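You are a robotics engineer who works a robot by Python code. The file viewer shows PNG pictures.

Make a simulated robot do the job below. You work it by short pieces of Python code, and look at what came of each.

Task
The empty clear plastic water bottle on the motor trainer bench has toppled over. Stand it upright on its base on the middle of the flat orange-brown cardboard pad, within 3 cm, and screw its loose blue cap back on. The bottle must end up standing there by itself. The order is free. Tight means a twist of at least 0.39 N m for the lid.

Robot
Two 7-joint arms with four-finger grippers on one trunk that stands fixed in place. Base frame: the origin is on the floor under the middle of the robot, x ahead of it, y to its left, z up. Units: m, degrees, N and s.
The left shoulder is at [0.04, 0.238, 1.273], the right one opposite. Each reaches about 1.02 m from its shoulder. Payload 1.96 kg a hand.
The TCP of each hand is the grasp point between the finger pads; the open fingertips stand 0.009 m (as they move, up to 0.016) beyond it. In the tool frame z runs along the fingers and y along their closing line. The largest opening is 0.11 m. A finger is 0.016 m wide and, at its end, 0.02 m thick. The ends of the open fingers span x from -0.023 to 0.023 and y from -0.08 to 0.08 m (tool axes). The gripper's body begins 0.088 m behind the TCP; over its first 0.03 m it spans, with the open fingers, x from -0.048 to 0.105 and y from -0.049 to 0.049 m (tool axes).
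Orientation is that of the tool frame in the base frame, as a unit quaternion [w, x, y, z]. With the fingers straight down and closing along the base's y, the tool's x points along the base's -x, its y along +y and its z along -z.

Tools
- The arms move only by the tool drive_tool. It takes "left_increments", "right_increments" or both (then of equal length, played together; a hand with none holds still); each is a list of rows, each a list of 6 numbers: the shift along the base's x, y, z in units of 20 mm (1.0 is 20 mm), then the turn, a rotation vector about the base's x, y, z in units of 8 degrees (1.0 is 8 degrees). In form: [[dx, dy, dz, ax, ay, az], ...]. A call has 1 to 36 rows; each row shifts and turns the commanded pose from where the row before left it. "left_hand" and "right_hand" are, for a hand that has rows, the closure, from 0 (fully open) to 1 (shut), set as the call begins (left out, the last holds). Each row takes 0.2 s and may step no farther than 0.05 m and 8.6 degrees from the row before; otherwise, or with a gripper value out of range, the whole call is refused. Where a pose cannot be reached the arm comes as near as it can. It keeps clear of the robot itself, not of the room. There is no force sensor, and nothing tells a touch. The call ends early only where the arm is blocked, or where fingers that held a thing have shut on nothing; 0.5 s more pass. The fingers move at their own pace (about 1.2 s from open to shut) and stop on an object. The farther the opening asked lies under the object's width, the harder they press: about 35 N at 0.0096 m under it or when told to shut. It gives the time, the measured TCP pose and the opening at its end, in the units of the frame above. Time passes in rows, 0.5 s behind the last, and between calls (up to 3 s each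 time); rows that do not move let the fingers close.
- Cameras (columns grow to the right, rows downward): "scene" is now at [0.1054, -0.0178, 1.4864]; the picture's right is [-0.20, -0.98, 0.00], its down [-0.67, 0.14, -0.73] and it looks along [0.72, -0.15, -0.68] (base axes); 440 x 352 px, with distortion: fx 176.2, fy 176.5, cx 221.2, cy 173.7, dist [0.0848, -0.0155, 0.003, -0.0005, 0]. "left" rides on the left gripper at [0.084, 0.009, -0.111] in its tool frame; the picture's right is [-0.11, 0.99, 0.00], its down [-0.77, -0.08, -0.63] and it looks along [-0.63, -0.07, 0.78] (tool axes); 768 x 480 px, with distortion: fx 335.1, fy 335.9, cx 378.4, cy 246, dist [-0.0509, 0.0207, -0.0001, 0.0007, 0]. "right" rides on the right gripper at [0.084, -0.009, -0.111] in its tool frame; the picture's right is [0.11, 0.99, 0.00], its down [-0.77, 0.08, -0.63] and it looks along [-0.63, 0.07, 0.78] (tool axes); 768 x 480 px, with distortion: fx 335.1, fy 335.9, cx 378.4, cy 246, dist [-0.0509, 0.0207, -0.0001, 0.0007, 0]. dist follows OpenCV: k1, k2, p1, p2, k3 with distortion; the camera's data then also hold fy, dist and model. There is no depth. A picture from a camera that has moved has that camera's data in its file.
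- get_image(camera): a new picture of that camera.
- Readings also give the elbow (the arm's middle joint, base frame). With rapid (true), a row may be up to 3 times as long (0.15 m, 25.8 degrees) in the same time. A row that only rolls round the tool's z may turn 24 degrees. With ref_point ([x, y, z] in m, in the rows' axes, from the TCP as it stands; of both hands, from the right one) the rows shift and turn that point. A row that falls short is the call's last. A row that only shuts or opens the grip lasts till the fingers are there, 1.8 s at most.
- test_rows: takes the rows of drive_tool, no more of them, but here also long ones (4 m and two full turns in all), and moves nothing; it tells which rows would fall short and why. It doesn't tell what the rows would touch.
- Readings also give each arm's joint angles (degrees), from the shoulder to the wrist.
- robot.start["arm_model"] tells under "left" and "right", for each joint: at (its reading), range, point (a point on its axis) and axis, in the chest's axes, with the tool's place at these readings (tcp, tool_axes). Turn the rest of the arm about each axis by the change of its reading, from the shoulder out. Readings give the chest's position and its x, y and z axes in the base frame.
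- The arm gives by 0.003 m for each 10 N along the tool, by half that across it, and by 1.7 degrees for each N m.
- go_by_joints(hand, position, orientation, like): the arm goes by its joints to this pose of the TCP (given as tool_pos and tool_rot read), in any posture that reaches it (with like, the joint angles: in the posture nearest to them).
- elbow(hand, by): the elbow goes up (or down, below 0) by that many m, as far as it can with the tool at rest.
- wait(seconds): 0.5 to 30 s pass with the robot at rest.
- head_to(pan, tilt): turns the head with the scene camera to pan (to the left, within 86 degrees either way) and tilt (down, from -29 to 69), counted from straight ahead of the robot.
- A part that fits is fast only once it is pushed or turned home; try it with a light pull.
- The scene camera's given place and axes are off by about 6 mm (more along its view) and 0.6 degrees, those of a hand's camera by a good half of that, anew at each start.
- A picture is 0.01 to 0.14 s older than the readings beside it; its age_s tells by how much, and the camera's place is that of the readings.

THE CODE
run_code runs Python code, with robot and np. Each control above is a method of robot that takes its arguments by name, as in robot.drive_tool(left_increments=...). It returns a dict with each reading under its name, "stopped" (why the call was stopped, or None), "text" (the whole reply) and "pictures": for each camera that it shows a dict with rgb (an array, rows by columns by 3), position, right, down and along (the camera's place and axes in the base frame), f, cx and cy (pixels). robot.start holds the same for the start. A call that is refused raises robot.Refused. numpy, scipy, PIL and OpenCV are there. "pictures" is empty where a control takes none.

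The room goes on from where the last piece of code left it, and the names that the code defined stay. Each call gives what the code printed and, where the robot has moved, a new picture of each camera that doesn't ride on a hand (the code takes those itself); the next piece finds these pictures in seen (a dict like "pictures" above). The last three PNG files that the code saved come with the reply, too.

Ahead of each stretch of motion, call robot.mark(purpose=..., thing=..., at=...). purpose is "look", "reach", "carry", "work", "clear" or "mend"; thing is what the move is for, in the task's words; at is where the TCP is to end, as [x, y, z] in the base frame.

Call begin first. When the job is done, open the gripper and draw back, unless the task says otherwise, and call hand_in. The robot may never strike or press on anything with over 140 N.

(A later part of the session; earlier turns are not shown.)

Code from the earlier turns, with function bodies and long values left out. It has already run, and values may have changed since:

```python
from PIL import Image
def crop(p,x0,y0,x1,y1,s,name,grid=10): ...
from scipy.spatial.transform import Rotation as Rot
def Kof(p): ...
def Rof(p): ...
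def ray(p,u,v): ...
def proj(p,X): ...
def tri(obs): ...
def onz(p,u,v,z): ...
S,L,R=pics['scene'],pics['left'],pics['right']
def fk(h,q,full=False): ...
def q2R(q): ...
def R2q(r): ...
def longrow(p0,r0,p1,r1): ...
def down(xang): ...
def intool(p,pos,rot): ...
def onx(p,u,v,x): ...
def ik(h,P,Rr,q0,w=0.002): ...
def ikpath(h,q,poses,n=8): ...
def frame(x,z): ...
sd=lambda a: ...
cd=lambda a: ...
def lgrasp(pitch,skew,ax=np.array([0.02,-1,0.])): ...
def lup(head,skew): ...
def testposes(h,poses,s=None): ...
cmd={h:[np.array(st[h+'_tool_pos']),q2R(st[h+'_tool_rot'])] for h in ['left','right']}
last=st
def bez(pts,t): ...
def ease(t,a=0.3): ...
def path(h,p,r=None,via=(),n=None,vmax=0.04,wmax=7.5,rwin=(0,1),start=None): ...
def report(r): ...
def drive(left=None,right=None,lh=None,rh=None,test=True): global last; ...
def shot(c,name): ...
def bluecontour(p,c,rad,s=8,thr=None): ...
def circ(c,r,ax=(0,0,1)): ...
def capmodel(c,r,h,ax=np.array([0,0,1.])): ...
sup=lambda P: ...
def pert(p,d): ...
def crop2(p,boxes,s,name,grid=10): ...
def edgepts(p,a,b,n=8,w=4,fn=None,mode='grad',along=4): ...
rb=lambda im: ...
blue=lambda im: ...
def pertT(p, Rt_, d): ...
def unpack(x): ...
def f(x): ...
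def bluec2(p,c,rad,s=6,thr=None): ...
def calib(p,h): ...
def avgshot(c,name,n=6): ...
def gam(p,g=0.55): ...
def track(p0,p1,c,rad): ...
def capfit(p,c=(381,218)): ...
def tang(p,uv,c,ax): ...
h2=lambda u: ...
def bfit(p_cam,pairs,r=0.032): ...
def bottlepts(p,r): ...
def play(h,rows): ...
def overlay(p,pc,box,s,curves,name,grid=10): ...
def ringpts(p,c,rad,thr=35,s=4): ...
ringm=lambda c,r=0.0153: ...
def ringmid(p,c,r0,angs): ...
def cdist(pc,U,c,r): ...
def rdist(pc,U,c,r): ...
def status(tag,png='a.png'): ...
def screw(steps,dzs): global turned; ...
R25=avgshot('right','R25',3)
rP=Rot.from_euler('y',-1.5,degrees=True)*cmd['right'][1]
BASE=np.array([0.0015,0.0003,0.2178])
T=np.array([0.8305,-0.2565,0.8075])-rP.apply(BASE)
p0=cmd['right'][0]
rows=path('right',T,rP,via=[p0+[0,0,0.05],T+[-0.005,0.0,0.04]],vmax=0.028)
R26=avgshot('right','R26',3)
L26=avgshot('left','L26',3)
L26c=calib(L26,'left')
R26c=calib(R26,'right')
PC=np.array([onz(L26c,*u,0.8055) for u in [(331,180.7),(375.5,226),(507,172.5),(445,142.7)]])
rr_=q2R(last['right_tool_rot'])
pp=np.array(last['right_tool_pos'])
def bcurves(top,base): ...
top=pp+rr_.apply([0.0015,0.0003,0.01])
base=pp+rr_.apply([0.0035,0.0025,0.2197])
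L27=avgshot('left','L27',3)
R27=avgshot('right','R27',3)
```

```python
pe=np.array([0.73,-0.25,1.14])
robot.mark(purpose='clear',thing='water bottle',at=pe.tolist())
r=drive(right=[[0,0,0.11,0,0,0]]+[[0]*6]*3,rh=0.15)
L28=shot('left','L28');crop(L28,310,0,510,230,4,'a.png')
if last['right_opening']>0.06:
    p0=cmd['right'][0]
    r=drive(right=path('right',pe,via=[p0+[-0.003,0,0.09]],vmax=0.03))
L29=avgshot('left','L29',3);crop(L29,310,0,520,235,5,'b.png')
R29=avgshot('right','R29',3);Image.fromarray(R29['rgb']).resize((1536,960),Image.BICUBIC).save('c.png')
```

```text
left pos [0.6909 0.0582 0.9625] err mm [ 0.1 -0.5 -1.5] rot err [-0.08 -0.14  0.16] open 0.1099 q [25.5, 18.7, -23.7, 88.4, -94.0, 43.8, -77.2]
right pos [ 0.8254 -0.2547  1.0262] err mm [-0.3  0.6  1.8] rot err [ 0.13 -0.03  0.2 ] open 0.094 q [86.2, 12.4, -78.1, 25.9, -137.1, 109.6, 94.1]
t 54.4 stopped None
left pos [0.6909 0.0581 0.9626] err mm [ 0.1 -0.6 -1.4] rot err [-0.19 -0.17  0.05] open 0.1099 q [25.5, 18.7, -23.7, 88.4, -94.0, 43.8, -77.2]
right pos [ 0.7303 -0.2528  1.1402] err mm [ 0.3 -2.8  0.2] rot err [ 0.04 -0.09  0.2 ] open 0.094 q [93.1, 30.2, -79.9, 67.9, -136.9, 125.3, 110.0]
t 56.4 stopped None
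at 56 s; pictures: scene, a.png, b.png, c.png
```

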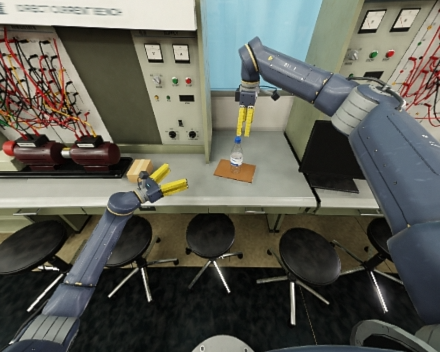

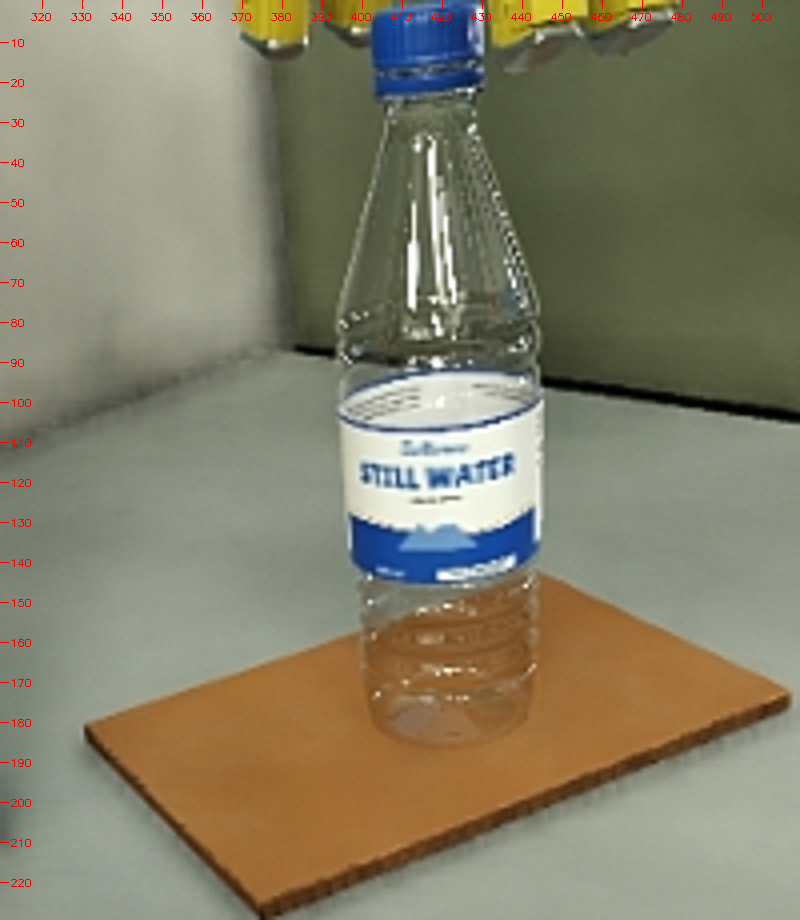

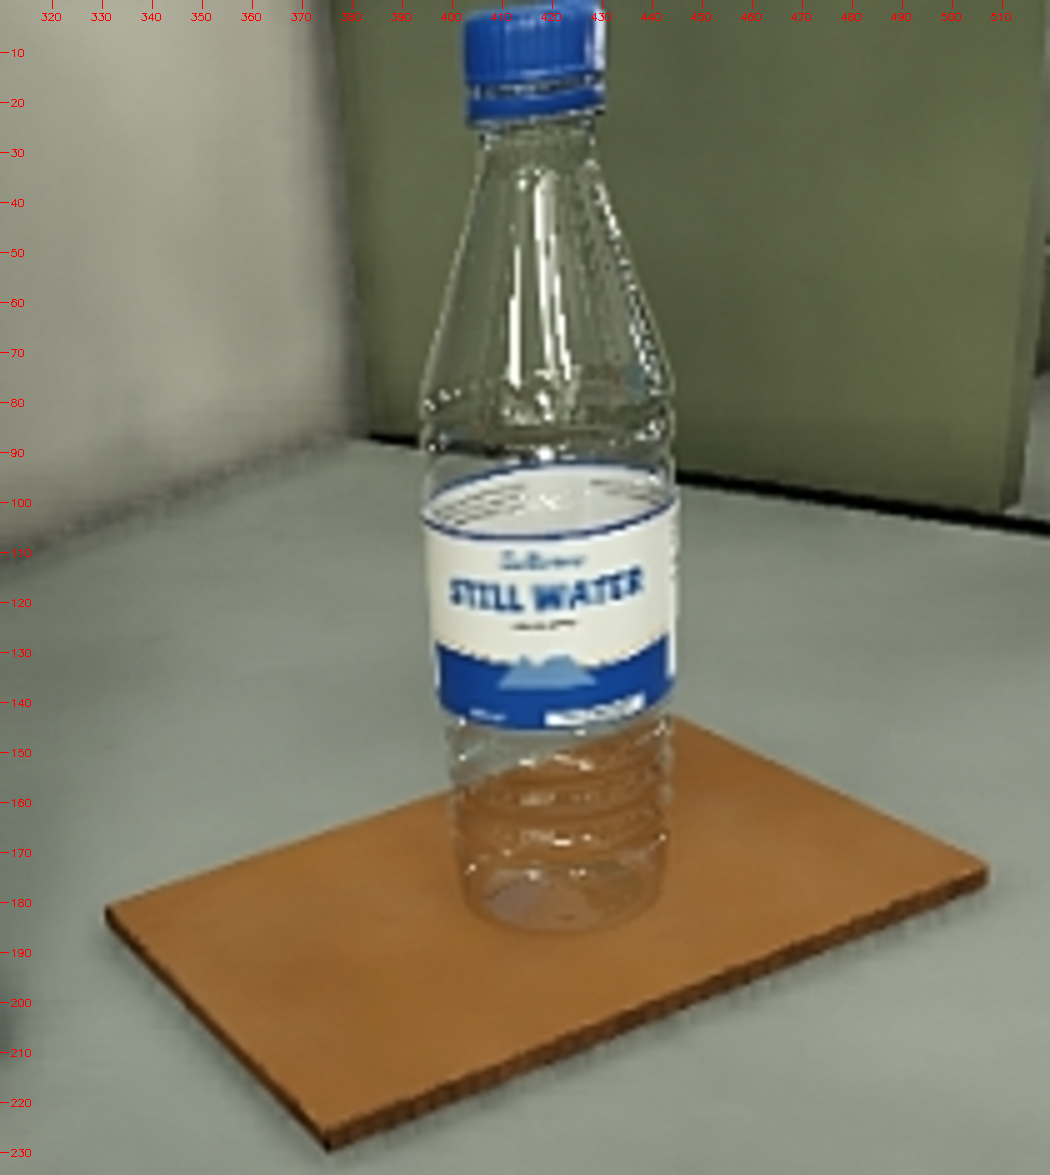

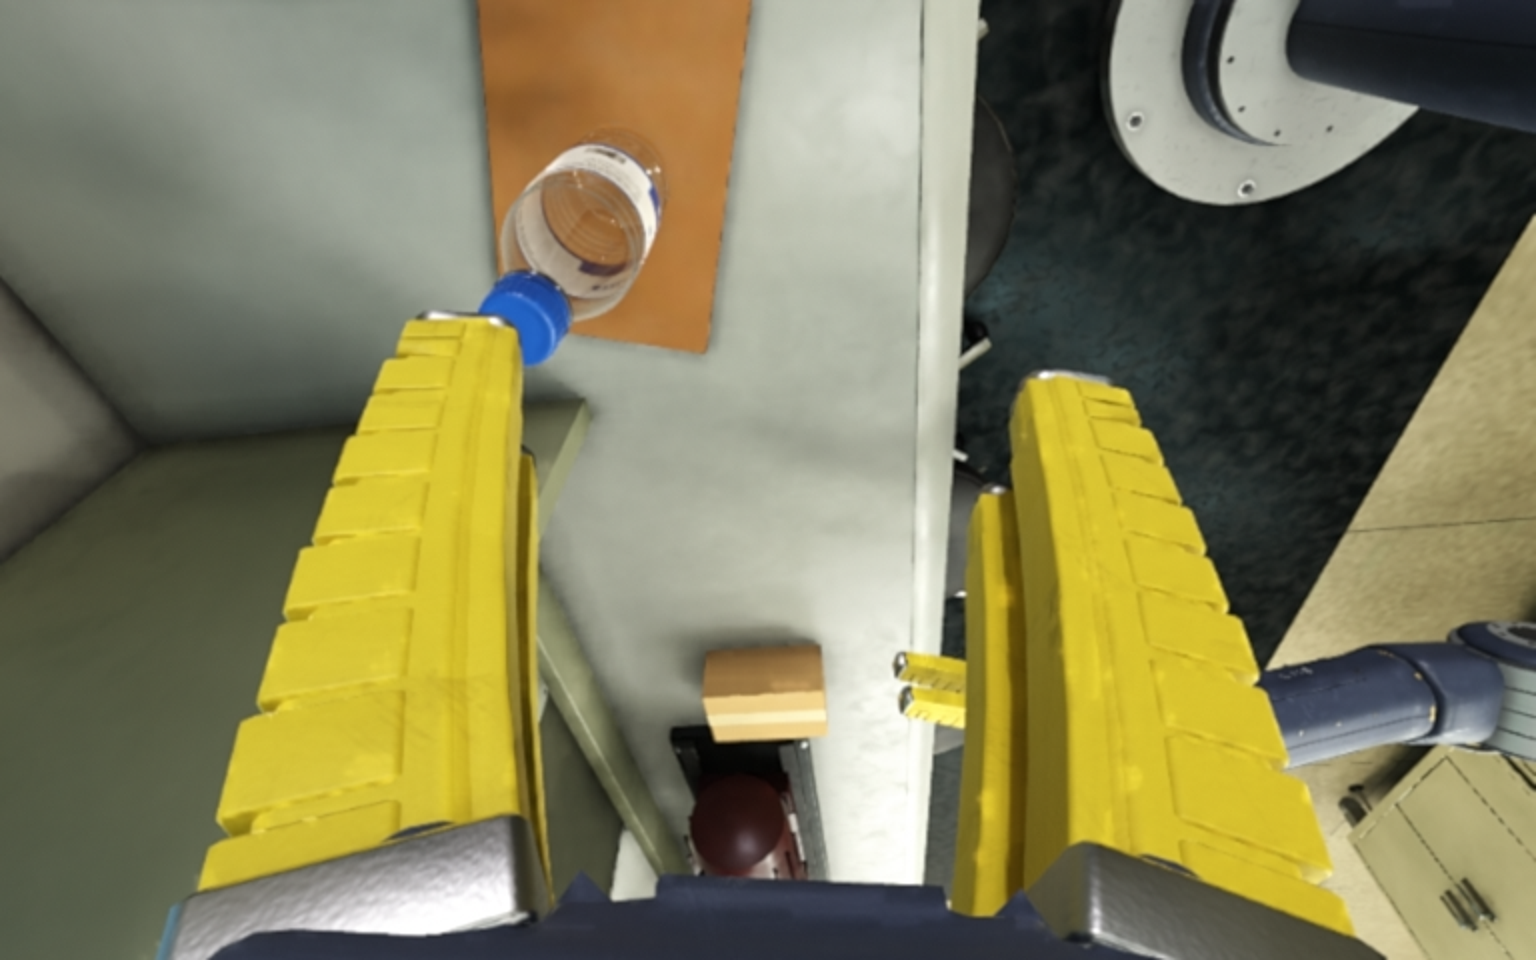

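```python
L29c=calib(L29,'left');R29c=calib(R29,'right')
X,e=tri([(L29c,416.5,8.5),(R29c,*h2((525,321)))]);print('cap',X,e,'offset from pad centre',np.linalg.norm(X[:2]-[0.839,-0.2563]))
b=onz(L29c,422.3,178,0.8055);print('base vs pad in the same picture',b-PC.mean(0))
S9=avgshot('scene','S9',3)
a=np.hstack([S['rgb'][60:210,100:320],S9['rgb'][60:210,100:320]]);Image.fromarray(a).resize((1760,600),Image.BICUBIC).save('a.png')
crop(L29,395,0,440,35,20,'b.png',0)
```

```text
cap [ 0.8279 -0.259   1.0203] [array([1.6, 0.9]), array([-1.6,  2.1])] offset from pad centre 0.011415810632014554
base vs pad in the same picture [-0.0107  0.0001  0.    ]
at 56 s; pictures: a.png, b.png
```

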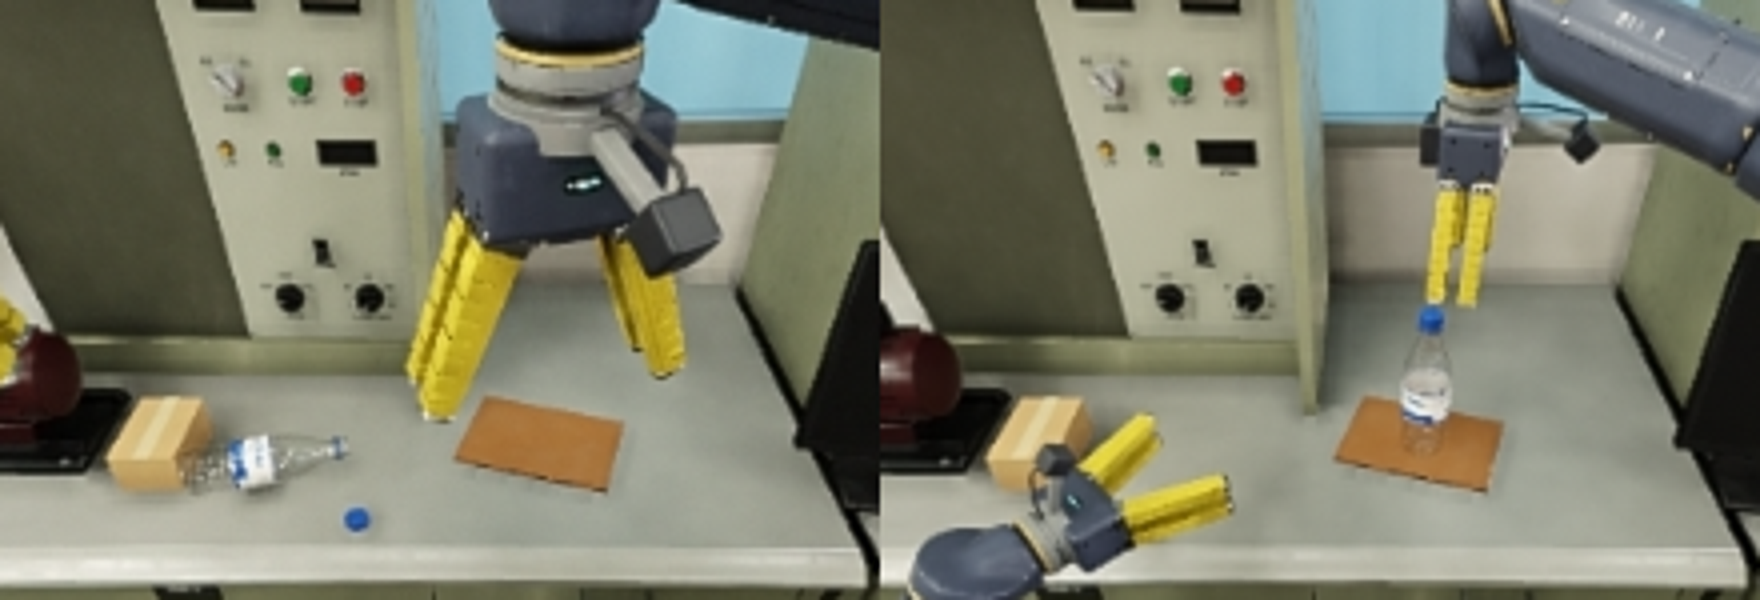

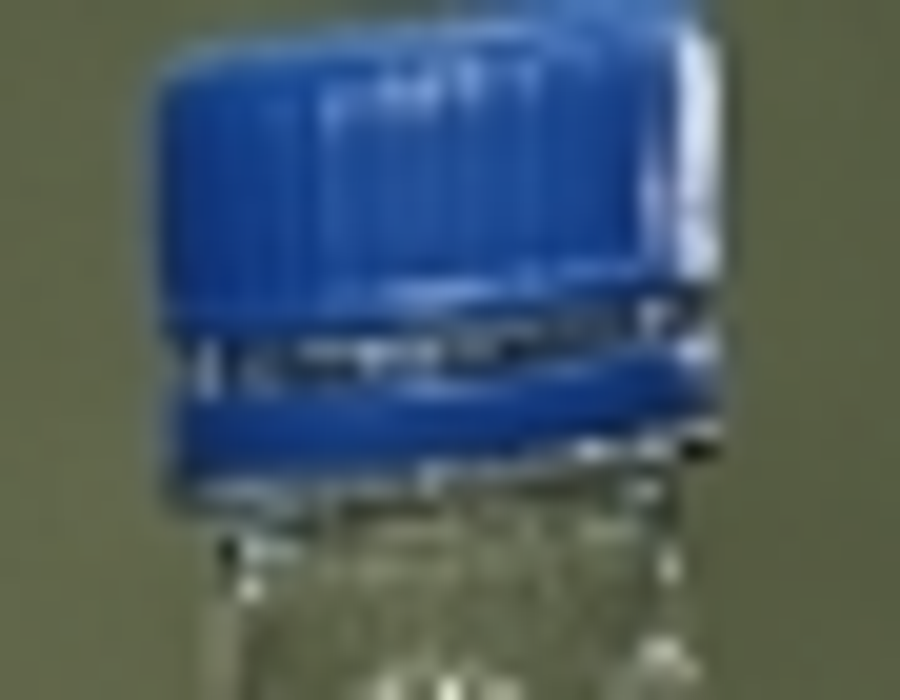

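Request:
hand_in()

```text
Handed in.
```

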